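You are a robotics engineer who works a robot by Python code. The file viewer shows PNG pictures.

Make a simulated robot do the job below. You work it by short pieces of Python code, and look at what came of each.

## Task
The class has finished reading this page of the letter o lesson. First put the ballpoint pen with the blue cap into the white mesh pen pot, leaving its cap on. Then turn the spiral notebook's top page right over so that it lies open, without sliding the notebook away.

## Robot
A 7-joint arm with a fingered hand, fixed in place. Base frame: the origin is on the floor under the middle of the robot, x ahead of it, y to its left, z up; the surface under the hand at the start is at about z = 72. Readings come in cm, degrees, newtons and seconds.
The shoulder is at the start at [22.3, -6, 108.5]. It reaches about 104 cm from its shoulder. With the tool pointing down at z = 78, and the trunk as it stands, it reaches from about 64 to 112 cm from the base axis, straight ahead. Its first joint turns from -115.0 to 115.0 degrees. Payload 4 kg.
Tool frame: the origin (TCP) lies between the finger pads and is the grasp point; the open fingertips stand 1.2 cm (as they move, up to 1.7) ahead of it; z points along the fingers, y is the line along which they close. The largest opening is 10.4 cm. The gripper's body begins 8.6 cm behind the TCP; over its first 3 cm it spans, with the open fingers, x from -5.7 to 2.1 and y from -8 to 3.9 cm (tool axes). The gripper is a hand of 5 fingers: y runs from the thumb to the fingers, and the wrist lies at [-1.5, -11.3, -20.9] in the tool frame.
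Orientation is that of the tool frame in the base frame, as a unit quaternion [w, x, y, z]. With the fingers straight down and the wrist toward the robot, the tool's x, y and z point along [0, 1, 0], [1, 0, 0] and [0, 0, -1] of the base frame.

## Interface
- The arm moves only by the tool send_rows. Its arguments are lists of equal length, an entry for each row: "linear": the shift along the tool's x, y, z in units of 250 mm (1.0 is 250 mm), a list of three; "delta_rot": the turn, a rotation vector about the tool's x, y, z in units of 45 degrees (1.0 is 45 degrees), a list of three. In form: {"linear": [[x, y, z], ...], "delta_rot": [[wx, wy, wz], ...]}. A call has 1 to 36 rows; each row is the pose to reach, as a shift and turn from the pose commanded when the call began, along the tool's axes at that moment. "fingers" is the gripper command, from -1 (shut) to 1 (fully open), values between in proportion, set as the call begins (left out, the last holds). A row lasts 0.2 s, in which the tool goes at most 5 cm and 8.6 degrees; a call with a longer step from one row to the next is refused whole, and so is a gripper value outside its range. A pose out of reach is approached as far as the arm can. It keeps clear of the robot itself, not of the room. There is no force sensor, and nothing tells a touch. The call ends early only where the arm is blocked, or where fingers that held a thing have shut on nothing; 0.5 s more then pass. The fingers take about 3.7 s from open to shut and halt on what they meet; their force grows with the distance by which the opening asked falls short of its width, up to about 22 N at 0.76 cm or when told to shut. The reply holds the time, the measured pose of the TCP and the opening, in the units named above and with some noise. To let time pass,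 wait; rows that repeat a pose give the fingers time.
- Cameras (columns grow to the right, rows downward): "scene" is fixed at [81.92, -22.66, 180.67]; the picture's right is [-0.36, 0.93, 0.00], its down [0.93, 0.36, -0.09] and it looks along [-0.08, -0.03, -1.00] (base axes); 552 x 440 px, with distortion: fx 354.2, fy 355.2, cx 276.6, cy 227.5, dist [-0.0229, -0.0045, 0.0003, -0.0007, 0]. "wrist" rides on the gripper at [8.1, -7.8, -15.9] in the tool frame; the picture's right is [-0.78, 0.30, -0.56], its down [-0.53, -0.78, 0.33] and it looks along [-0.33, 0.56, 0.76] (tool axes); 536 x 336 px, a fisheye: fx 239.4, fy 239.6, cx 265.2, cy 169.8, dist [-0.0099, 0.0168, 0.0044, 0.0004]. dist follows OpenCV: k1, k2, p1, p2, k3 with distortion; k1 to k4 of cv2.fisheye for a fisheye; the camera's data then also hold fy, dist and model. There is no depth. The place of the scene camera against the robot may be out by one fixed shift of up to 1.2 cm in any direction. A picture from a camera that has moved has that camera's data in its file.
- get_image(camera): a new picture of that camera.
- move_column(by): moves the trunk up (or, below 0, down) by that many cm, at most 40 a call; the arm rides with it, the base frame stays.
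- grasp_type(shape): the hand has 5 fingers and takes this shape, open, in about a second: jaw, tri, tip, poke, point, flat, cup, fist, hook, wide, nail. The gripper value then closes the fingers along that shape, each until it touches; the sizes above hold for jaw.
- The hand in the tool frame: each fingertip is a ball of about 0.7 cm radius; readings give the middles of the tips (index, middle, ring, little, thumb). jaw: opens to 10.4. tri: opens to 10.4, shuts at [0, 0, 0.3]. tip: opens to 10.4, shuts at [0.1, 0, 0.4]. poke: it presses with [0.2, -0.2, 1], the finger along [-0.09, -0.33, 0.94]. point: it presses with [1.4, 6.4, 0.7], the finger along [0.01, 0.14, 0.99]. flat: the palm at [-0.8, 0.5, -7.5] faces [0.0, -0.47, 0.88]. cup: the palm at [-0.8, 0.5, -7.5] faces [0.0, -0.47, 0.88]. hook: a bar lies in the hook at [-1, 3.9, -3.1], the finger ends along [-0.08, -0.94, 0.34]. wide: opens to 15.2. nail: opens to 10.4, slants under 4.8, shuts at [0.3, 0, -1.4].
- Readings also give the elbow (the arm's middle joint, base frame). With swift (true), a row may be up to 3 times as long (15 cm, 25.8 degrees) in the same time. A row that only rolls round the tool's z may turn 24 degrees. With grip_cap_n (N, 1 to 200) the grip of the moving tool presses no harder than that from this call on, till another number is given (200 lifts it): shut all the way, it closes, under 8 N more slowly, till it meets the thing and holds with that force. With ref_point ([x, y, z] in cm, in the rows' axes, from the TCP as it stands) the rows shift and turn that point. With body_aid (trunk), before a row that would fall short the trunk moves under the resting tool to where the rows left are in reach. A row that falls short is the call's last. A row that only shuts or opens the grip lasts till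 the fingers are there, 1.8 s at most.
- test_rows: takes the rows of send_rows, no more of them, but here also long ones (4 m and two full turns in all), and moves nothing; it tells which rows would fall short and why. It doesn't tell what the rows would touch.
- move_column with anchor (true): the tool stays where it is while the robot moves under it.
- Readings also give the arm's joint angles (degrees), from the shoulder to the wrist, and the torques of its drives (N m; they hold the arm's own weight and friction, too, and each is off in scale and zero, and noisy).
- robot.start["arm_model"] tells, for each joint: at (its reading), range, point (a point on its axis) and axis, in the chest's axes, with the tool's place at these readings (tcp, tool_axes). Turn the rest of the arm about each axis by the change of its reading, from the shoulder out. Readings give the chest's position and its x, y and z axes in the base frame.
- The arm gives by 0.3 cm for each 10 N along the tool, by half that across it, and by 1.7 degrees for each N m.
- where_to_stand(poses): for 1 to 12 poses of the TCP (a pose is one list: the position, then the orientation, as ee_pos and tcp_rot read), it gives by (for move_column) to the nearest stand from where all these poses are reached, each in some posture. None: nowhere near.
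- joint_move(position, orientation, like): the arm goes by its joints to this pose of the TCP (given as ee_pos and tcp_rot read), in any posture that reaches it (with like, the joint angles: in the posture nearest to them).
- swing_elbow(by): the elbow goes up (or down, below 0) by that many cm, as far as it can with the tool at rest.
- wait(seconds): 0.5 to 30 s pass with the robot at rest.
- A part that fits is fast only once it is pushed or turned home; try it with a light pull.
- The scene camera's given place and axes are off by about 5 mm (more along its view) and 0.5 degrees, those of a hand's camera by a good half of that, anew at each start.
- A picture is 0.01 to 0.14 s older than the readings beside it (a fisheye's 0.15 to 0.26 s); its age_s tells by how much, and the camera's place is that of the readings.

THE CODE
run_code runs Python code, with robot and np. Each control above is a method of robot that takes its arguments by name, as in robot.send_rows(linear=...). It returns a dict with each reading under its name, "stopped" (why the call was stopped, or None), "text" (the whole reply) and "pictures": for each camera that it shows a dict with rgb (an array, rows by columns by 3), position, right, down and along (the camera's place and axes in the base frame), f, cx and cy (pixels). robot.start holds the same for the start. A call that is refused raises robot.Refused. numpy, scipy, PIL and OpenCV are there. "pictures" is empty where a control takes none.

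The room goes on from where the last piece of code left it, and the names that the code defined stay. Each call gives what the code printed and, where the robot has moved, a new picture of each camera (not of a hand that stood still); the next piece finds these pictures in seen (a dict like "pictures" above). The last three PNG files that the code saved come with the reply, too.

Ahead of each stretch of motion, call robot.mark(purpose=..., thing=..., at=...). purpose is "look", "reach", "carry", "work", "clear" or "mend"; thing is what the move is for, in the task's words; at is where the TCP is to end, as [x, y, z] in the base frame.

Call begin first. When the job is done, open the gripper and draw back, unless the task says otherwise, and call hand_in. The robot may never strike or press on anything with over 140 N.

Request:
begin()

```text
The code runs in /workdir/runs/start0.
time: 0.0
ee_pos: [73.56, -4.93, 106.32]
tcp_rot: [0.0, 0.707, 0.707, -0.001]
finger_gap: 10.38
shape: jaw
fingertips: [[0.53, 5.81, 0.27], [-1.06, 5.94, 0.42], [-2.86, 5.95, 0.04], [-4.32, 5.77, -1.94], [0.02, -5.92, 0.24]]
joint angles: [8.9, 7.7, 9.1, 125.2, -5.8, 10.2, 5.0]
joint torques: [0.76, -15.43, -0.73, -7.74, -0.15, -0.81, 0.0]
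elbow: [31.81, -6.69, 150.11]
trunk travel left (down, up): [-62.0, 29.0]
chest position: [22.34, -0.03, 108.54]
chest axes: [[1.0, -0.0002, -0.0008], [0.0002, 1.0, 0.0002], [0.0008, -0.0002, 1.0]]
at 0 s; pictures: scene, wrist
```

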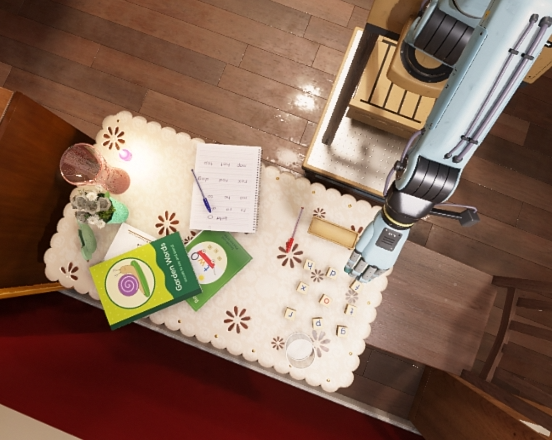

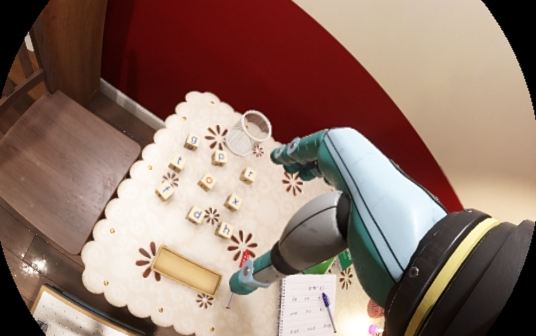

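```python
import cv2, json
from PIL import Image
print(robot.start.keys())
print(robot.start['arm_model'])
P=robot.start['pictures']
for k,v in P.items(): print(k,{a:b for a,b in v.items() if a!='rgb'})
def crop(img,x0,y0,x1,y1,s,name):
    c=cv2.resize(img[y0:y1,x0:x1],None,fx=s,fy=s,interpolation=cv2.INTER_CUBIC)
    Image.fromarray(c).save(name); return c
crop(P['scene']['rgb'],165,125,285,255,8,'a.png')
crop(P['scene']['rgb'],30,90,410,410,3,'b.png')
crop(P['wrist']['rgb'],150,80,400,336,4,'c.png')
```

```text
dict_keys(['stopped', 'text', 'time', 'ee_pos', 'tcp_rot', 'finger_gap', 'shape', 'fingertips', 'joint angles', 'joint torques', 'elbow', 'trunk travel left (down, up)', 'chest position', 'chest axes', 'pictures', 'arm_model'])
{'at': [8.93, 7.74, 9.08, 125.22, -5.78, 10.18, 5.01], 'range': [[-112.0, 112.0], [-18.0, 155.0], [-147.0, 147.0], [2.0, 147.0], [-164.0, 164.0], [-115.0, 115.0], [-172.0, 172.0]], 'point': [[-0.08, -5.98, -9.94], [-0.09, -5.97, 0.06], [1.59, -6.24, 12.66], [9.49, -6.84, 41.55], [21.03, -6.71, 36.31], [39.79, -6.33, 18.93], [44.01, -6.33, 13.34]], 'axis': [[0.0008, -0.0002, -1.0], [0.1553, 0.9879, -0.0001], [0.1323, -0.0207, 0.991], [-0.0011, 0.9998, 0.021], [0.7335, 0.0151, -0.6795], [-0.0696, 0.9962, -0.0529], [0.6025, -0.0003, -0.7981]], 'slides': [False, False, False, False, False, False, False], 'tcp': [51.15, -4.83, -1.98], 'tool_axes': [[0.0001, 1.0, -0.0003], [1.0, -0.0001, 0.0009], [0.0009, -0.0003, -1.0]]}
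scene {'position': array([ 81.92, -22.66, 180.67]), 'right': array([-0.362 ,  0.9322,  0.    ]), 'down': array([ 0.9286,  0.3607, -0.0869]), 'along': array([-0.081 , -0.0315, -0.9962]), 'f': 354.2, 'cx': 276.6, 'cy': 227.5, 'fy': 355.2, 'dist': array([-0.0229, -0.0045,  0.0003, -0.0007,  0.    ]), 'model': 'radial', 'age_s': 0.095}
wrist {'position': array([ 65.75,   3.29, 122.11]), 'right': array([ 0.2972, -0.7762,  0.556 ]), 'down': array([-0.7773, -0.5349, -0.3312]), 'along': array([ 0.5545, -0.3338, -0.7623]), 'f': 239.4, 'cx': 265.2, 'cy': 169.8, 'fy': 239.6, 'dist': array([-0.0099,  0.0168,  0.0044,  0.0004]), 'model': 'fisheye', 'age_s': 0.207}
at 0 s; pictures: a.png, b.png, c.png
```

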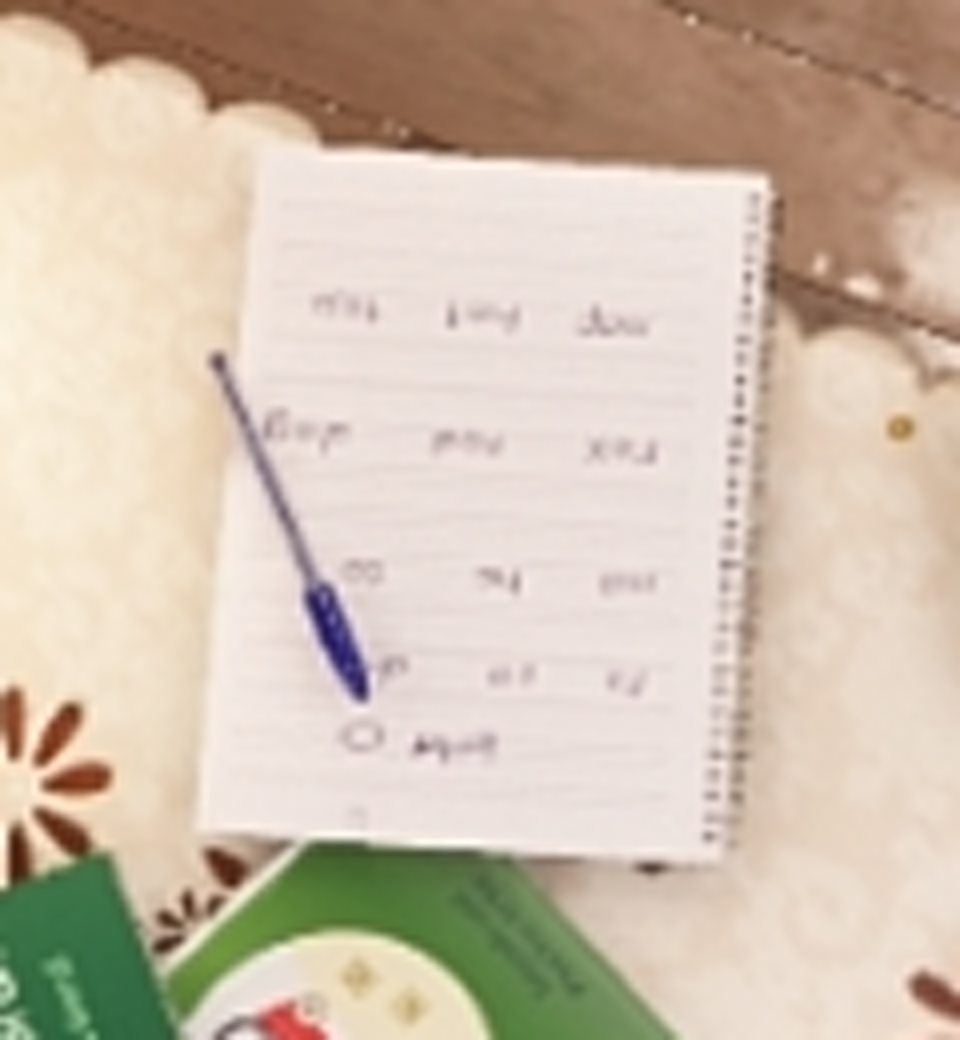

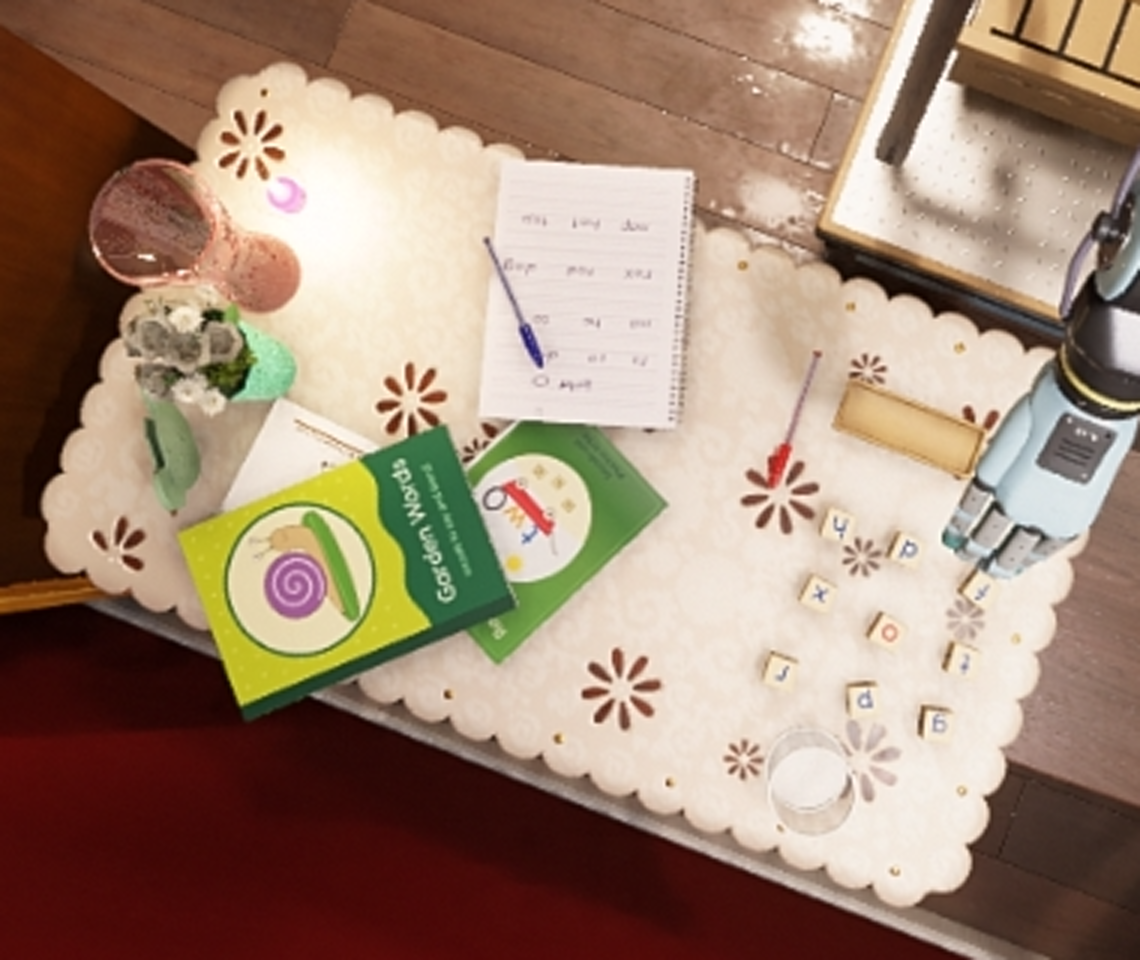

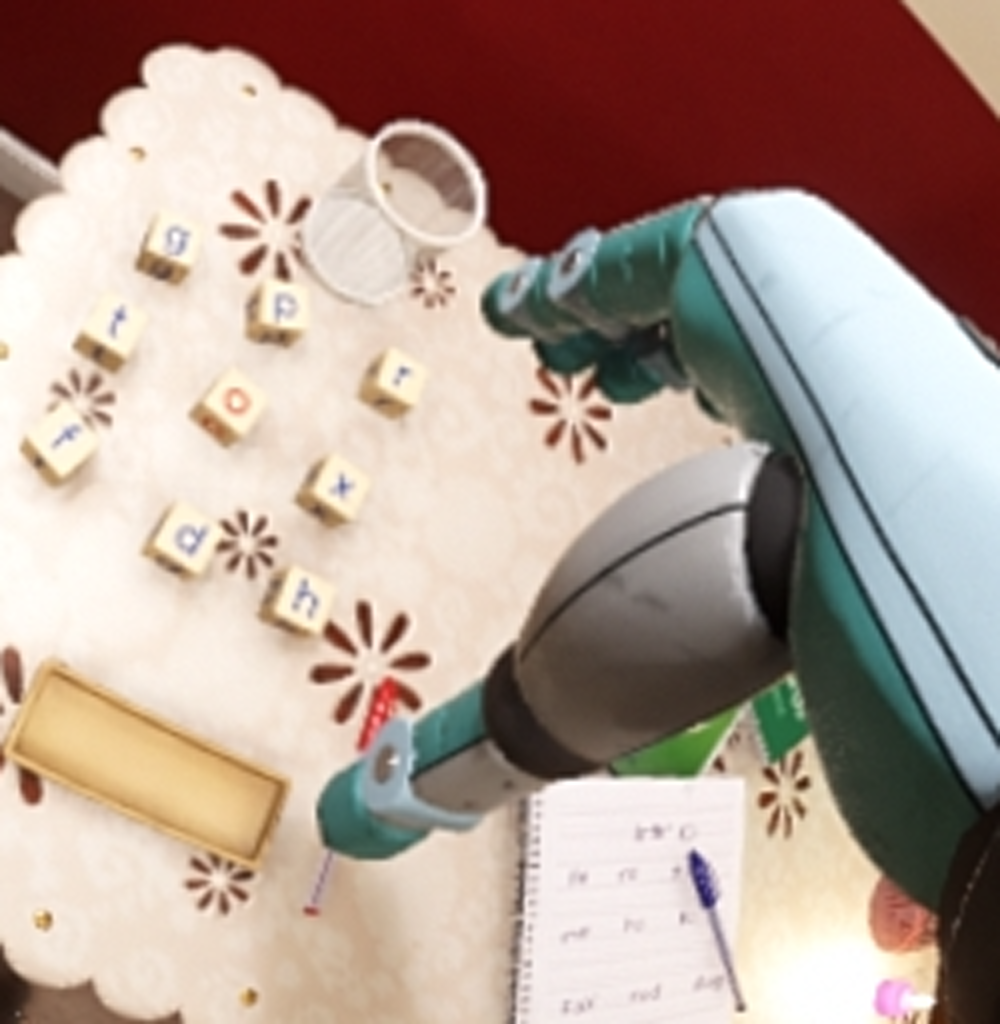

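```python
from scipy.spatial.transform import Rotation as Rot
def ray(c,u,v):
    K=np.array([[c['f'],0,c['cx']],[0,c['fy'],c['cy']],[0,0,1.]])
    p=np.array([[[u,v]]],float)
    if c['model']=='fisheye': n=cv2.fisheye.undistortPoints(p,K,np.array(c['dist'],float))[0,0]
    else: n=cv2.undistortPoints(p,K,np.array(c['dist'],float))[0,0]
    d=n[0]*np.array(c['right'])+n[1]*np.array(c['down'])+np.array(c['along'])
    return np.array(c['position'],float),d/np.linalg.norm(d)
def onz(c,u,v,z):
    o,d=ray(c,u,v); return o+d*(z-o[2])/d[2]
def proj(c,X):
    X=np.atleast_2d(np.array(X,float))-np.array(c['position'])
    Xc=np.stack([X@c['right'],X@c['down'],X@c['along']],1)
    K=np.array([[c['f'],0,c['cx']],[0,c['fy'],c['cy']],[0,0,1.]])
    if c['model']=='fisheye':
        r=np.hypot(Xc[:,0],Xc[:,1])+1e-9; th=np.arctan2(r,Xc[:,2]); k=c['dist']
        td=th*(1+k[0]*th**2+k[1]*th**4+k[2]*th**6+k[3]*th**8)
        return np.stack([c['f']*td*Xc[:,0]/r+c['cx'],c['fy']*td*Xc[:,1]/r+c['cy']],1)
    return cv2.projectPoints(Xc.reshape(-1,1,3),np.zeros(3),np.zeros(3),K,np.array(c['dist'],float))[0][:,0]
def tri(*obs):
    A=np.zeros((3,3));b=np.zeros(3);rs=[]
    for c,u,v in obs:
        o,d=ray(c,u,v);M=np.eye(3)-np.outer(d,d);A+=M;b+=M@o;rs.append((o,M))
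    X=np.linalg.solve(A,b);return X.round(2),[round(float(np.linalg.norm(M@(X-o))),2) for o,M in rs]
S=P['scene'];W=P['wrist']
def cp(x0,y0,s): return lambda u,v:(x0+(u+.5)/s-.5,y0+(v+.5)/s-.5)
A=cp(165,125,8);B=cp(30,90,3);C=cp(150,80,4)
for n,a,c in [('cap tip',A(364,700),C(694,851)),('pen end',A(217,358),C(741,1006)),('far right corner',A(197,830),C(744,781)),('far left',A(722,862),C(530,785)),('flower',B(621,688),C(571,409)),('flower2',B(779,492),C(371,665)),('flower3',B(862,556),C(246,544)),('flower4',B(743,760),C(432,282)),('red end',B(818,354),C(311,910)),('stud',B(850,307),C(249,997)),('stud',B(960,348),C(42,918)),('stud',B(895,871),C(249,90)),('pot rim',B(812,790),C(427,184)),('pot base',B(806,768),C(357,249))]:
    print(n,tri((S,*a),(W,*c)),onz(S,*a,72).round(1))
for n,a in [('near right',A(258,148)),('near left',A(772,175))]: print(n,onz(S,*a,73))
ims=[robot.get_image(camera='scene') for i in range(6)]
print(ims[0].keys())
crop(P['wrist']['rgb'],265,260,360,336,10,'c.png')
crop(P['scene']['rgb'],275,320,335,380,14,'b.png')
```

```text
cap tip (array([ 76.46, -46.1 ,  75.76]), [0.19, 0.19]) [ 76.1 -47.   72. ]
pen end (array([ 66.44, -56.53,  74.68]), [0.34, 0.34]) [ 65.7 -57.5  72. ]
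far right corner (array([ 83.07, -50.28,  75.13]), [0.04, 0.04]) [ 83.1 -51.1  72. ]
far left (array([ 76.98, -31.59,  74.78]), [0.05, 0.05]) [ 76.9 -31.8  72. ]
flower (array([102.92, -27.21,  73.6 ]), [0.06, 0.06]) [103.2 -27.3  72. ]
flower2 (array([ 79.46, -19.44,  73.87]), [0.32, 0.32]) [ 79.1 -19.6  72. ]
flower3 (array([82.19, -9.62, 74.51]), [0.09, 0.09]) [82.1 -9.4 72. ]
flower4 (array([104.85, -13.59,  73.91]), [0.13, 0.13]) [105.3 -13.3  72. ]
red end (array([ 65.17, -20.85,  74.42]), [0.32, 0.32]) [ 64.5 -20.9  72. ]
stud (array([ 59.4 , -19.54,  73.76]), [0.33, 0.33]) [ 58.7 -19.5  72. ]
stud (array([59.54, -7.71, 74.65]), [0.41, 0.41]) [58.6 -7.4 72. ]
stud (array([109.33,   3.9 ,  73.94]), [0.32, 0.32]) [110.    4.7  72. ]
pot rim (array([103.09,  -7.68,  83.11]), [0.15, 0.15]) [105.6  -5.8  72. ]
pot base (array([103.16,  -7.73,  74.44]), [0.26, 0.26]) [103.8  -7.2  72. ]
near right [ 57.5728411  -58.84873443  73.        ]
near left [ 51.33606158 -39.73612032  73.        ]
dict_keys(['stopped', 'text', 'taken', 'pictures'])
at 0 s; pictures: c.png, b.png
```

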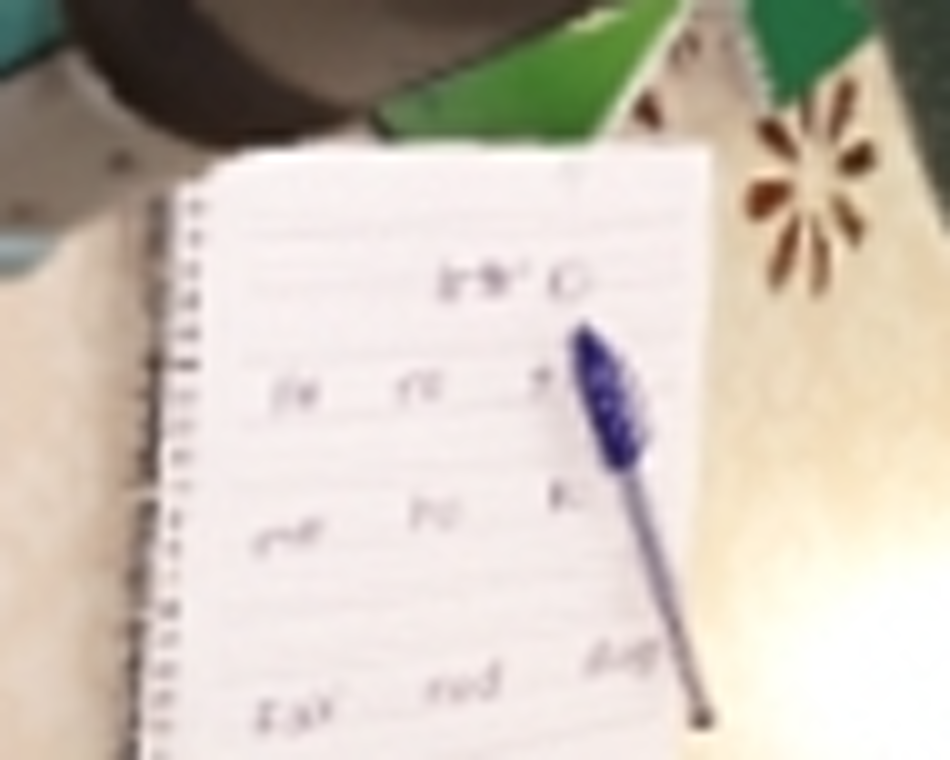

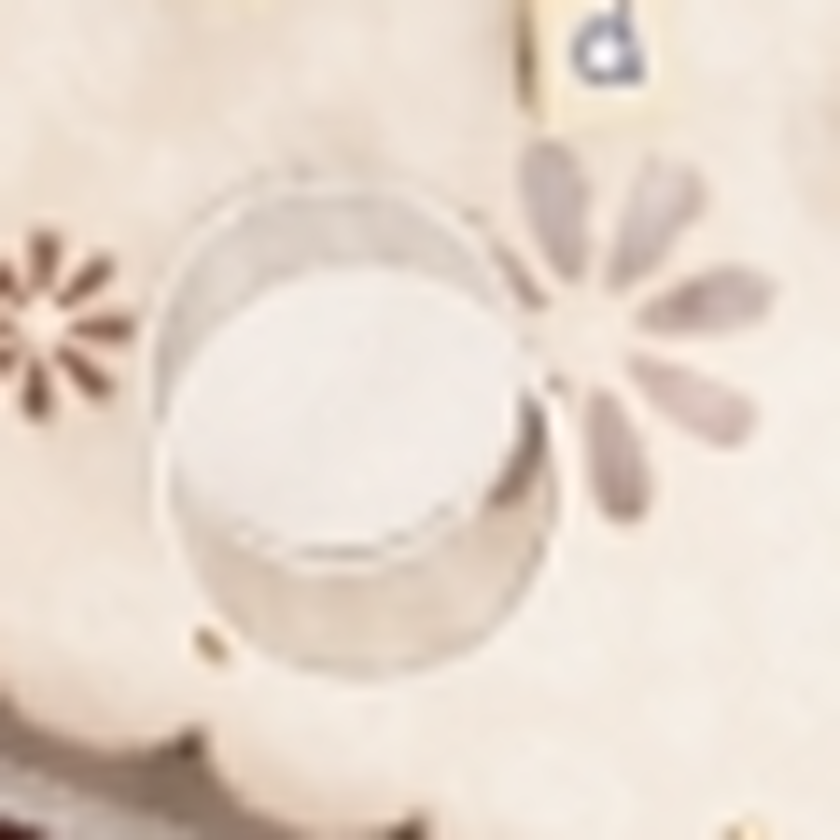

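```python
def q2R(q): return Rot.from_quat([q[1],q[2],q[3],q[0]])
def R2q(R): q=R.as_quat(); return [float(q[3]),float(q[0]),float(q[1]),float(q[2])]
R0=Rot.from_matrix(np.array([[0,1,0],[1,0,0],[0,0,-1.]]).T)
def Rz(a): return Rot.from_euler('z',a,degrees=True)
def Ry(a): return Rot.from_euler('y',a,degrees=True)
def Rx(a): return Rot.from_euler('x',a,degrees=True)
cmd={'p':np.array(robot.start['ee_pos'],float),'R':R0}
last=robot.start
def rows(poses):
    Ri=cmd['R'].inv()
    return dict(linear=[(Ri.apply(np.array(p)-cmd['p'])/25).tolist() for p,R in poses],delta_rot=[(np.degrees((Ri*R).as_rotvec())/45).tolist() for p,R in poses])
def show(r):
    for k in ['stopped','time','ee_pos','tcp_rot','finger_gap','fingertips','joint angles','joint torques','elbow']: print(k,r.get(k))
def send(poses,quiet=False,**kw):
    global last
    r=robot.send_rows(**rows(poses),**kw); last=r
    cmd['p'],cmd['R']=np.array(poses[-1][0],float),poses[-1][1]
    if not quiet: show(r)
    e=np.array(r['ee_pos'])-cmd['p']; ea=np.degrees((q2R(r['tcp_rot'])*cmd['R'].inv()).as_rotvec())
    if not quiet: print('err',e.round(2),ea.round(2))
    if r['stopped']: print(r['text'])
    return r
def seg(p0,Ra,p1,Rb,step=3.5,ang=7,n=None,ease=False):
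    p0=np.array(p0,float);p1=np.array(p1,float);rv=(Ra.inv()*Rb).as_rotvec()
    if n is None: n=max(1,int(np.ceil((1.5 if ease else 1)*max(np.linalg.norm(p1-p0)/step,np.degrees(np.linalg.norm(rv))/ang))))
    ts=np.arange(1,n+1)/n
    if ease: ts=3*ts**2-2*ts**3
    return [(p0+(p1-p0)*t,Ra*Rot.from_rotvec(rv*t)) for t in ts]
def to(p,R=None,**k): return seg(cmd['p'],cmd['R'],p,cmd['R'] if R is None else R,**k)
def fo(o,m=10.4): return float(2*o/m-1)
robot.mark(purpose='reach',thing='ballpoint pen with the blue cap',at=[72,-50.6,75])
r=robot.grasp_type(shape='nail'); print(r['text'])
for tilt in (0,25):
  for yaw in (0,-20,-40,-60,-80):
    R=Rz(yaw)*R0*Ry(90-tilt)
    print(tilt,yaw,R.as_matrix().T.round(2).tolist(), robot.test_rows(**rows([([103,-7.7,88],R)]))['text'])
```

```text
time: 0.9
ee_pos: [73.51, -4.88, 106.32]
tcp_rot: [-0.001, 0.707, 0.707, -0.002]
finger_gap: 10.32
shape: nail
fingertips: [[-0.01, 5.79, 0.3], [-0.93, -0.43, -4.17], [-2.51, -0.81, -5.0], [-3.57, -0.92, -5.54], [0.02, -5.92, 0.24]]
joint angles: [8.8, 7.7, 9.0, 125.3, -5.8, 10.2, 5.1]
joint torques: [1.14, -15.13, -0.68, -7.75, -0.14, -0.73, -0.04]
elbow: [31.93, -6.9, 149.92]
trunk travel left (down, up): [-62.0, 29.0]
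chest position: [22.34, -0.02, 108.54]
chest axes: [[1.0, 0.0, -0.0008], [0.0, 1.0, 0.0002], [0.0008, -0.0002, 1.0]]
0 0 [[0.0, 0.0, 1.0], [1.0, 0.0, 0.0], [0.0, 1.0, -0.0]] every row is in reach
fingertips at the last pose, as now bent (base frame): [[108.7, -7.3, 88.1], [102.5, -11.8, 87.2], [102.1, -12.6, 85.6], [102.0, -13.2, 84.5], [97.0, -7.4, 88.1]]
0 -20 [[0.0, 0.0, 1.0], [0.94, -0.34, -0.0], [0.34, 0.94, -0.0]] every row is in reach
fingertips at the last pose, as now bent (base frame): [[108.5, -9.3, 88.1], [101.1, -11.4, 87.2], [100.5, -12.1, 85.6], [100.2, -12.6, 84.5], [97.5, -5.4, 88.1]]
0 -40 [[0.0, 0.0, 1.0], [0.77, -0.64, 0.0], [0.64, 0.77, -0.0]] every row is in reach
fingertips at the last pose, as now bent (base frame): [[107.6, -11.1, 88.1], [99.9, -10.6, 87.2], [99.1, -10.9, 85.6], [98.6, -11.3, 84.5], [98.5, -3.7, 88.1]]
0 -60 [[0.0, 0.0, 1.0], [0.5, -0.87, 0.0], [0.87, 0.5, -0.0]] every row is in reach
fingertips at the last pose, as now bent (base frame): [[106.1, -12.5, 88.1], [99.1, -9.4, 87.2], [98.2, -9.4, 85.6], [97.6, -9.7, 84.5], [100.2, -2.4, 88.1]]
0 -80 [[0.0, 0.0, 1.0], [0.17, -0.98, -0.0], [0.98, 0.17, -0.0]] every row is in reach
fingertips at the last pose, as now bent (base frame): [[104.2, -13.3, 88.1], [98.7, -8.0, 87.2], [97.9, -7.7, 85.6], [97.3, -7.7, 84.5], [102.1, -1.8, 88.1]]
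25 0 [[0.0, 0.42, 0.91], [1.0, 0.0, 0.0], [0.0, 0.91, -0.42]] every row is in reach
fingertips at the last pose, as now bent (base frame): [[108.7, -7.4, 88.0], [102.5, -11.8, 89.1], [102.1, -13.2, 88.0], [102.0, -14.2, 87.2], [97.0, -7.5, 88.0]]
25 -20 [[0.14, 0.4, 0.91], [0.94, -0.34, 0.0], [0.31, 0.85, -0.42]] every row is in reach
fingertips at the last pose, as now bent (base frame): [[108.5, -9.4, 88.0], [101.1, -11.4, 89.1], [100.3, -12.6, 88.0], [99.8, -13.5, 87.2], [97.5, -5.4, 88.0]]
25 -40 [[0.27, 0.32, 0.91], [0.77, -0.64, 0.0], [0.58, 0.69, -0.42]] every row is in reach
fingertips at the last pose, as now bent (base frame): [[107.5, -11.2, 88.0], [99.9, -10.6, 89.1], [98.7, -11.4, 88.0], [98.0, -12.1, 87.2], [98.5, -3.7, 88.0]]
25 -60 [[0.37, 0.21, 0.91], [0.5, -0.87, -0.0], [0.78, 0.45, -0.42]] every row is in reach
fingertips at the last pose, as now bent (base frame): [[106.1, -12.5, 88.0], [99.1, -9.4, 89.1], [97.7, -9.7, 88.0], [96.8, -10.2, 87.2], [100.1, -2.4, 88.0]]
25 -80 [[0.42, 0.07, 0.91], [0.17, -0.98, 0.0], [0.89, 0.16, -0.42]] every row is in reach
fingertips at the last pose, as now bent (base frame): [[104.2, -13.3, 88.0], [98.7, -8.0, 89.1], [97.3, -7.8, 88.0], [96.3, -7.9, 87.2], [102.1, -1.8, 88.0]]
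at 1 s; pictures: scene, wrist
```

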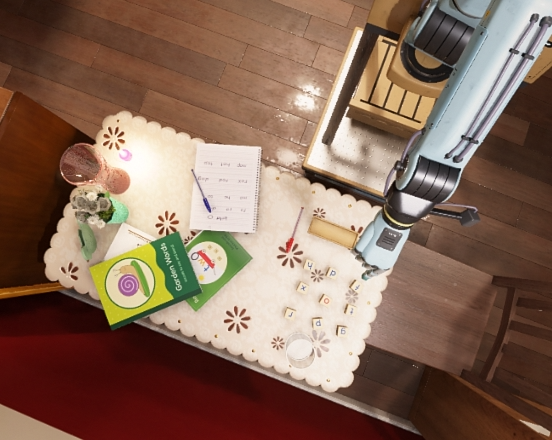

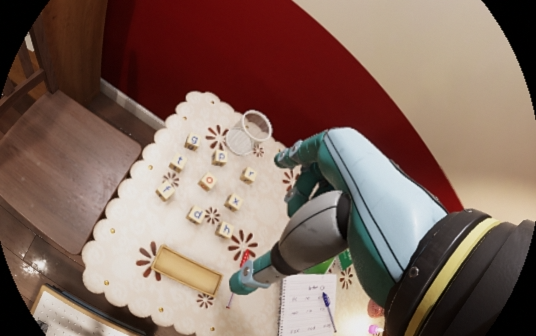

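```python
Rp=Rz(-44)*R0
robot.mark(purpose='reach',thing='ballpoint pen with the blue cap',at=[68,-47,87])
ps=to([68,-47,87],Rp,step=4.5,ease=True)
print(len(ps),robot.test_rows(**rows(ps))['text'])
r=send(ps,fingers=fo(2.4))
W1=robot.get_image(camera='wrist')['pictures']['wrist']
crop(W1['rgb'],0,0,536,336,3,'a.png');
```

```text
16 every row is in reach
fingertips at the last pose, as now bent (base frame): [[72.1, -51.0, 86.8], [67.0, -47.3, 91.3], [65.6, -48.2, 92.1], [64.8, -48.9, 92.7], [63.7, -42.8, 86.9]]
stopped None
time 5.4
ee_pos [68.02, -46.97, 87.18]
tcp_rot [0.0, 0.92, 0.393, -0.001]
finger_gap 2.45
fingertips [[0.33, 1.92, -1.43], [-0.92, -0.35, -4.74], [-2.5, -0.67, -5.6], [-3.6, -0.76, -6.17], [0.2, -2.0, -1.55]]
joint angles [41.3, 37.7, -2.3, 114.7, -3.8, -9.3, 5.1]
joint torques [0.47, -25.77, -1.41, -5.3, -0.1, -0.63, 0.03]
elbow [43.94, -25.39, 139.58]
err [0.02 0.03 0.18] [-0.04  0.11  0.26]
at 5 s; pictures: scene, wrist, a.png
```

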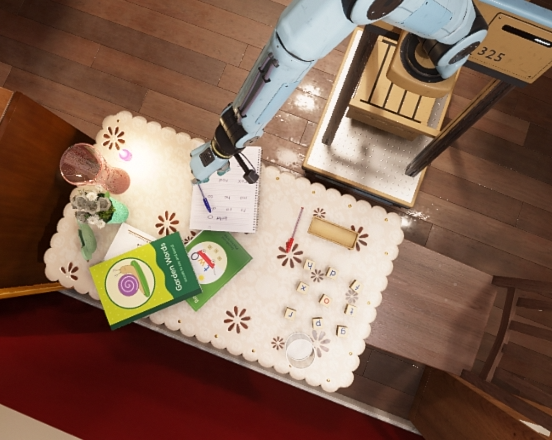

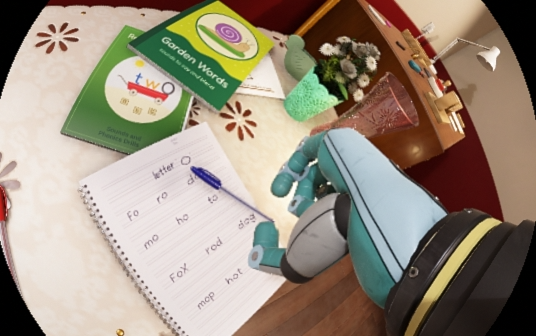

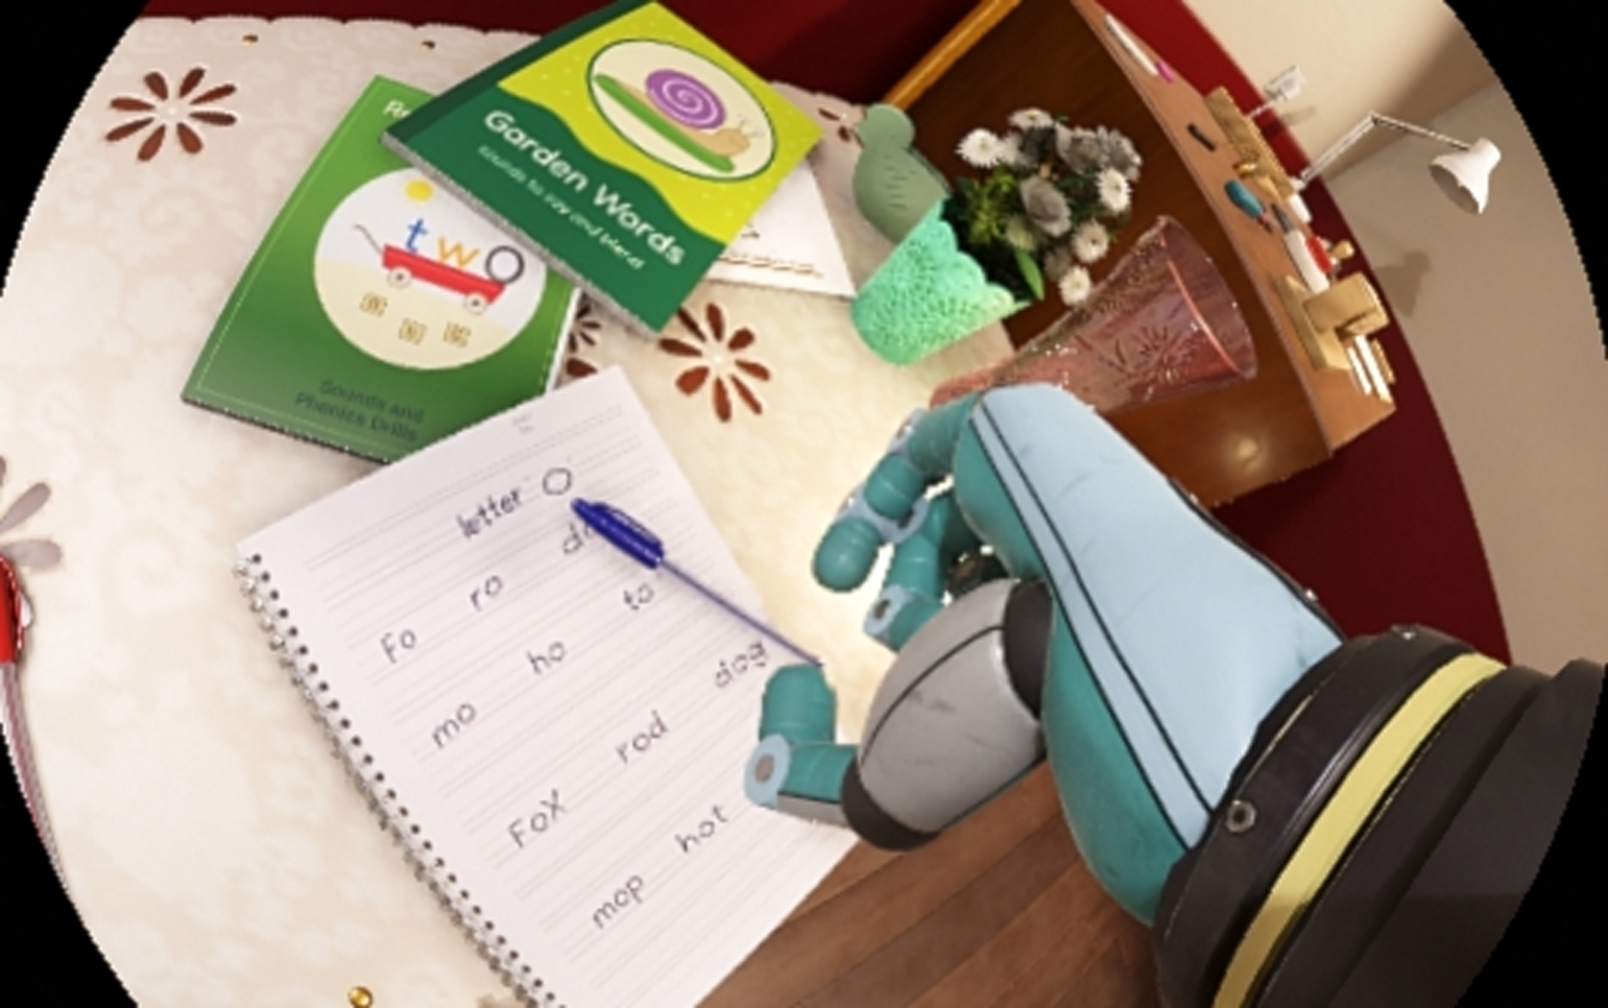

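```python
def snap(cam,n=5):
    cs=[robot.get_image(camera=cam)['pictures'][cam] for i in range(n)]
    c=dict(cs[0]); c['rgb']=np.mean([x['rgb'] for x in cs],0).round().astype(np.uint8)
    for k in ['position','right','down','along']: c[k]=np.mean([x[k] for x in cs],0)
    return c
W1=snap('wrist'); S1=snap('scene'); r1=last
D=cp(0,0,3)
pts=[('cap tip',A(364,700),C(694,851),D(574,504)),('far right',A(197,830),C(744,781),D(617,366)),('far left',A(722,862),C(530,785),D(236,546)),('flower',B(621,688),C(571,409),D(173,112)),('flowerR',B(412,399),C(783,794),D(717,358)),('O',A(362,737),C(688,831),D(557,481)),('capbase',A(318,588),C(711,905),D(657,560)),('stud',B(742,265),None,D(360,996)),('book',B(667,504),None,D(182,398)),('end',A(217,358),C(741,1006),D(823,666))]
for n,a,c,d in pts:
    print(n,'S-W1',tri((S,*a),(W1,*d)),'W-W1',tri((W,*c),(W1,*d)) if c else None)
def tips(r): return np.array(r['ee_pos'])+q2R(r['tcp_rot']).apply(np.array(r['fingertips']))
def overlay(c,Xs,box,s,name,lines=()):
    x0,y0,x1,y1=box
    im=cv2.resize(c['rgb'][y0:y1,x0:x1],None,fx=s,fy=s,interpolation=cv2.INTER_CUBIC).copy()
    f=lambda uv:(int(round((uv[0]-x0+.5)*s-.5)),int(round((uv[1]-y0+.5)*s-.5)))
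    if len(Xs):
        for uv in proj(c,Xs): cv2.circle(im,f(uv),3,(255,0,0),-1)
    for L in lines:
        uv=proj(c,L)
        for a,b in zip(uv[:-1],uv[1:]): cv2.line(im,f(a),f(b),(0,200,0),1)
    Image.fromarray(im).save(name)
overlay(W1,tips(r1),(160,110,320,290),6,'a.png')
crop(W1['rgb'],65,160,225,336,6,'b.png');
```

```text
cap tip S-W1 (array([ 76.16, -46.35,  76.22]), [0.31, 0.31]) W-W1 (array([ 76.79, -47.44,  74.34]), [0.18, 0.18])
far right S-W1 (array([ 82.87, -50.55,  75.36]), [0.34, 0.34]) W-W1 (array([ 83.56, -51.71,  73.87]), [0.01, 0.01])
far left S-W1 (array([ 77.22, -32.15,  73.71]), [0.55, 0.55]) W-W1 (array([ 77.39, -32.6 ,  73.51]), [0.15, 0.15])
flower S-W1 (array([103.37, -27.96,  72.11]), [0.68, 0.68]) W-W1 (array([104.51, -28.46,  71.46]), [0.09, 0.09])
flowerR S-W1 (array([ 83.81, -57.71,  73.86]), [0.15, 0.15]) W-W1 (array([ 84.77, -59.36,  71.79]), [0.07, 0.07])
O S-W1 (array([ 77.45, -46.06,  75.64]), [0.34, 0.34]) W-W1 (array([ 78.26, -47.28,  73.45]), [0.16, 0.16])
capbase S-W1 (array([ 73.  , -49.2 ,  76.82]), [0.13, 0.13]) W-W1 (array([ 73.48, -50.59,  74.37]), [0.11, 0.11])
stud S-W1 (array([ 57.81, -31.89,  67.38]), [0.18, 0.18]) W-W1 None
book S-W1 (array([ 84.59, -30.15,  72.74]), [0.47, 0.47]) W-W1 None
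end S-W1 (array([ 66.4 , -56.07,  76.34]), [0.04, 0.04]) W-W1 (array([ 66.53, -58.35,  73.2 ]), [0.28, 0.28])
at 5 s; pictures: a.png, b.png
```

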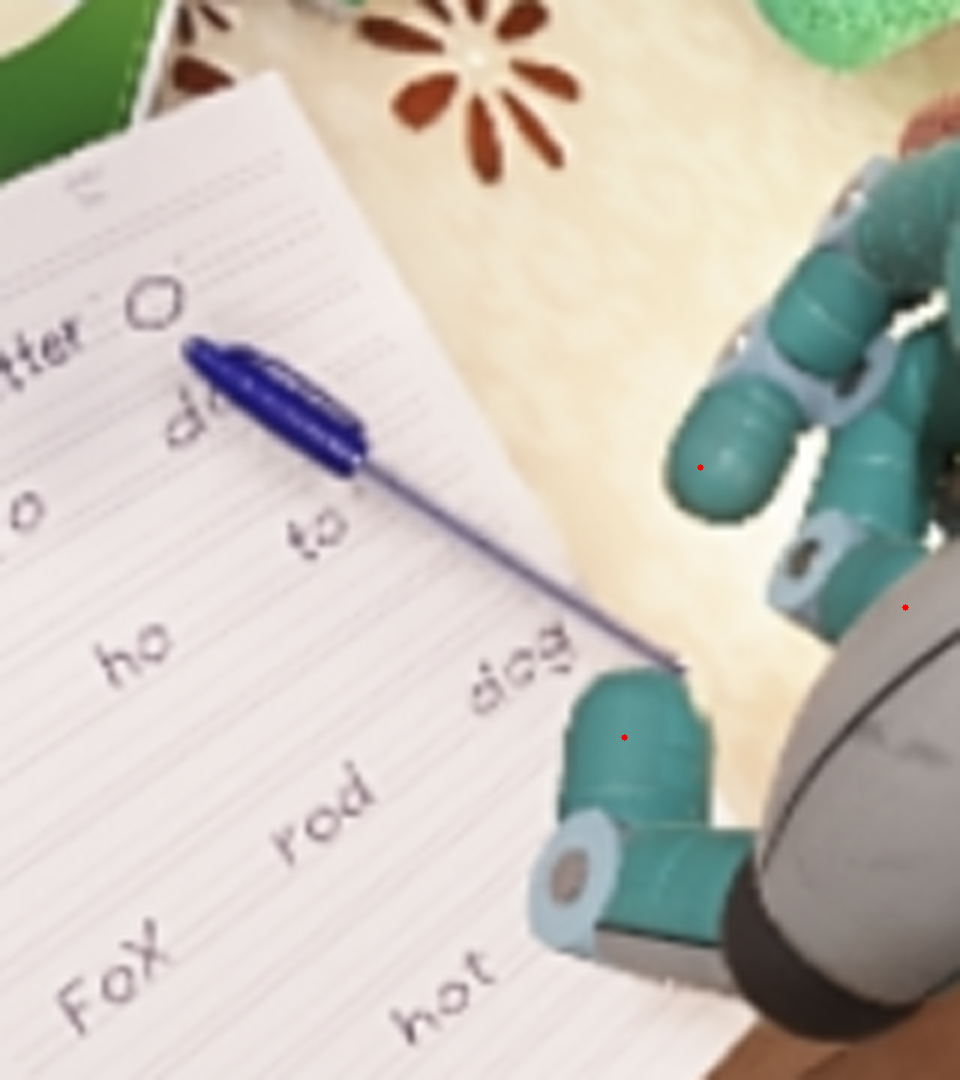

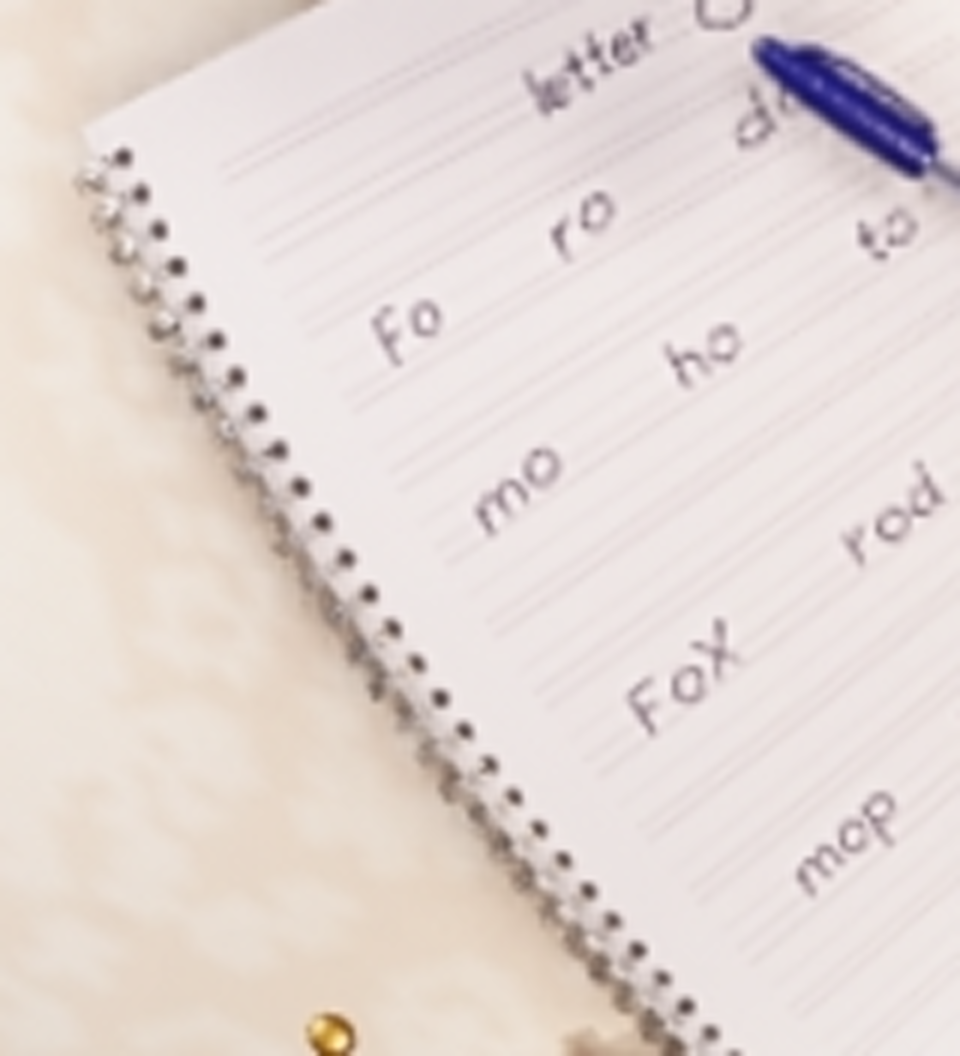

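```python
from scipy.optimize import least_squares
def ortho(c,xc,yc,z,half,res):
    g=np.arange(-half,half+1e-6,res)
    # rows: -x (far at top), cols: -y
    X,Y=np.meshgrid(xc-g,yc-g,indexing='ij')
    uv=proj(c,np.stack([X.ravel(),Y.ravel(),np.full(X.size,z)],1)).astype(np.float32)
    return cv2.remap(c['rgb'],uv[:,0].reshape(X.shape),uv[:,1].reshape(X.shape),cv2.INTER_CUBIC)
views={'S':(S,None),'W0':(W,robot.start),'W1':(W1,r1)}
par=np.zeros(12)
def corr(c,r,par_=None):
    pp=par if par_ is None else par_
    c=dict(c)
    if r is None: dR=Rot.from_rotvec(np.radians(pp[3:6])); dt=pp[0:3]
    else:
        Rt=q2R(r['tcp_rot']); dR=Rot.from_rotvec(Rt.apply(np.radians(pp[9:12]))); dt=Rt.apply(pp[6:9])
    c['position']=np.array(c['position'])+dt
    for k in ['right','down','along']: c[k]=dR.apply(np.array(c[k]))
    return c
def V(n,pp=None): return corr(*views[n],pp)
obs={}
for n,a,c,d in pts:
    obs[n]={'S':a,'W1':d}
    if c: obs[n]['W0']=c
del obs['end']['W1']
for n,a,c in [('flower2',B(779,492),C(371,665)),('flower3',B(862,556),C(246,544)),('flower4',B(743,760),C(432,282)),('stud1',B(850,307),C(249,997)),('stud2',B(960,348),C(42,918)),('stud3',B(895,871),C(249,90)),('stud4',B(962,791),C(137,153)),('pot rim',cp(275,320,14)(360,472),C(427,184))]:
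    obs[n]={'S':a,'W0':c}
E=cp(160,110,6)
tipobs=[('W1',tips(r1)[0],E(724,463)),('W1',tips(r1)[4],E(636,733))]
def BA(verbose=True):
    global par,PT,zt
    names=list(obs)
    X0=np.array([tri(*[(V(v),*uv) for v,uv in obs[n].items()])[0] for n in names])
    def f(x):
        pp=x[:12];z=x[12];X=x[13:].reshape(-1,3)
        cs={v:V(v,pp) for v in views}
        res=[pp/np.array([.7,.7,.9,.4,.4,.4,.25,.25,.25,.25,.25,.25])]
        for v in views:
            idx=[i for i,n in enumerate(names) if v in obs[n]]
            if idx: res.append(((proj(cs[v],X[idx])-np.array([obs[names[i]][v] for i in idx]))/0.45).ravel())
        for n,Xi in zip(names,X):
            if n.startswith('flower'): res.append([(Xi[2]-z)/.03])
            if n.startswith('stud'): res.append([(Xi[2]-z-.15)/.1])
        for v,Xt,uv in tipobs: res.append((proj(cs[v],Xt)[0]-uv)/1.3)
        return np.concatenate(res)
    s=least_squares(f,np.r_[par,72.5,X0.ravel()],loss='soft_l1')
    par=s.x[:12];zt=s.x[12];PT=dict(zip(names,s.x[13:].reshape(-1,3)))
    sd=np.sqrt(np.diag(np.linalg.inv(s.jac.T@s.jac)))
    print('par',par.round(2),'zt',zt.round(2),'+-',sd[12].round(2),'rms',np.sqrt(np.mean(s.fun**2)).round(2))
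    if verbose:
        for i,n in enumerate(names): print(n,PT[n].round(2),sd[13+3*i:16+3*i].round(2),[round(float(np.linalg.norm(proj(V(v),PT[n])[0]-uv)),1) for v,uv in obs[n].items()])
BA()
Image.fromarray(np.hstack([ortho(V(v),69,-46,73.6,19,.07) for v in views])).save('a.png')
```

```text
par [ 0.3  -0.05 -0.05 -0.34 -0.21 -0.27  0.14 -0.11  0.05  0.1   0.06 -0.03] zt 71.72 +- 0.28 rms 0.66
cap tip [ 76.69 -47.21  74.18] [0.16 0.24 0.44] [0.3, 0.3, 0.5]
far right [ 83.53 -51.42  73.8 ] [0.2  0.26 0.38] [0.4, 0.1, 0.5]
far left [ 77.58 -32.34  73.26] [0.15 0.17 0.32] [0.1, 0.2, 2.0]
flower [104.04 -28.18  71.71] [0.26 0.24 0.28] [0.3, 0.4, 0.5]
flowerR [ 84.63 -59.05  71.72] [0.2  0.26 0.28] [0.5, 1.1, 0.4]
O [ 78.07 -46.93  73.5 ] [0.16 0.23 0.39] [0.2, 0.2, 0.4]
capbase [ 73.4  -50.38  74.22] [0.13 0.26 0.42] [0.1, 0.1, 0.2]
stud [ 59.27 -32.11  71.87] [0.12 0.13 0.29] [0.1, 0.1]
book [ 85.01 -30.27  72.32] [0.21 0.19 0.38] [0.6, 0.2]
end [ 66.54 -57.61  73.46] [0.17 0.32 0.43] [0.3, 0.3]
flower2 [ 80.06 -20.09  71.72] [0.22 0.19 0.28] [0.8, 0.4]
flower3 [ 82.96 -10.07  71.72] [0.2  0.18 0.28] [0.2, 0.2]
flower4 [106.18 -14.14  71.72] [0.28 0.24 0.28] [0.2, 0.2]
stud1 [ 59.35 -20.12  71.86] [0.15 0.16 0.29] [0.2, 0.1]
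stud2 [59.4  -8.02 71.87] [0.17 0.14 0.29] [0.1, 0.1]
stud3 [110.76   3.87  71.85] [0.34 0.24 0.3 ] [0.2, 0.2]
stud4 [101.05   7.4   71.85] [0.31 0.22 0.3 ] [0.3, 0.3]
pot rim [104.34  -8.03  81.37] [0.3  0.22 0.35] [0.0, 0.0]
at 5 s; pictures: a.png
```

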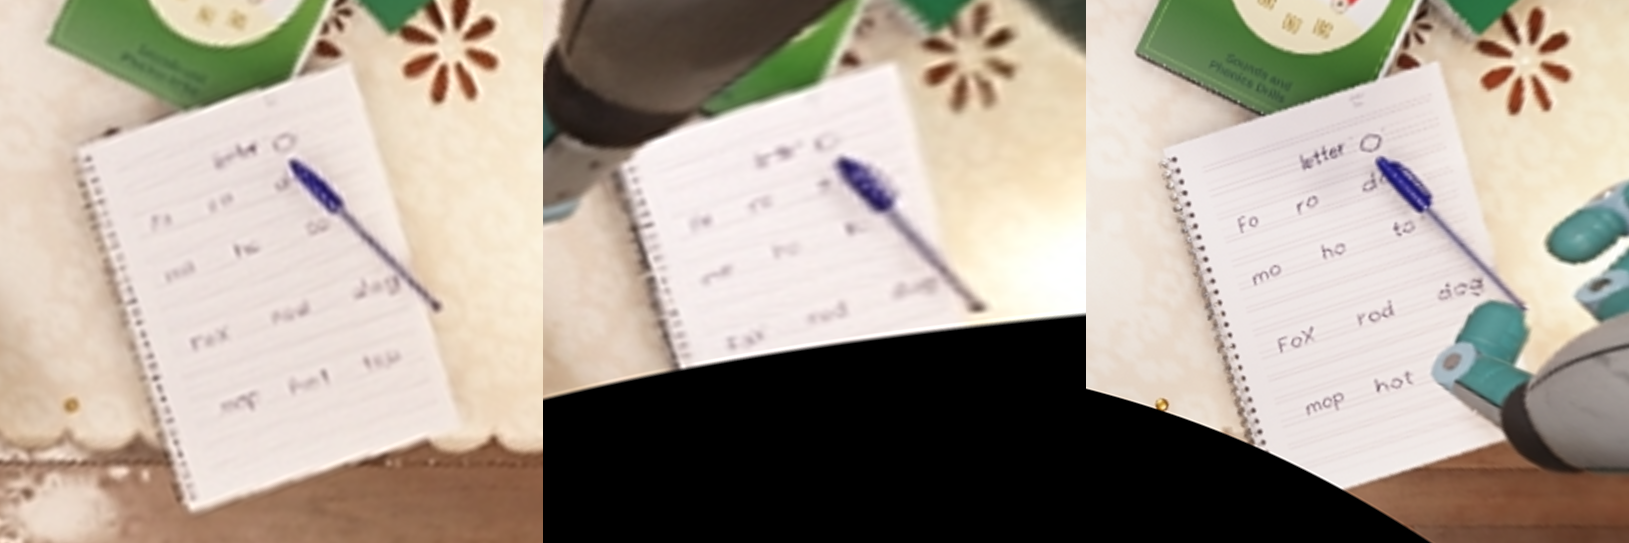

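```python
pd=(PT['cap tip']-PT['end']);pd[2]=0;pd/=np.linalg.norm(pd);print(pd)
g=PT['capbase']-1.3*pd
tcp=g-Rp.apply([.27,0,0]);tcp[2]=75.5
robot.mark(purpose='reach',thing='ballpoint pen with the blue cap',at=[tcp[0],tcp[1],72.8])
r=send(to(tcp,Rp,step=3.5,ease=True),fingers=fo(2.0))
W2=snap('wrist');r2=last;views['W2']=(W2,r2)
overlay(V('W2'),list(PT.values())+list(tips(r2)),(0,0,536,336),3,'a.png')
crop(W2['rgb'],160,110,320,290,6,'b.png');
```

```text
[0.69847771 0.71563182 0.        ]
stopped None
time 7.2
ee_pos [72.31, -51.26, 75.69]
tcp_rot [-0.001, 0.92, 0.393, -0.001]
finger_gap 2.03
fingertips [[0.28, 1.81, -1.44], [-0.92, -0.35, -4.74], [-2.5, -0.67, -5.6], [-3.74, -0.78, -6.25], [0.3, -1.72, -1.49]]
joint angles [41.8, 55.2, -2.1, 100.7, -3.7, -12.9, 5.3]
joint torques [0.79, -29.62, -1.73, -5.53, -0.06, -0.85, 0.05]
elbow [49.64, -30.98, 129.39]
err [0.   0.24 0.19] [0.06 0.15 0.26]
at 7 s; pictures: scene, wrist, a.png, b.png
```

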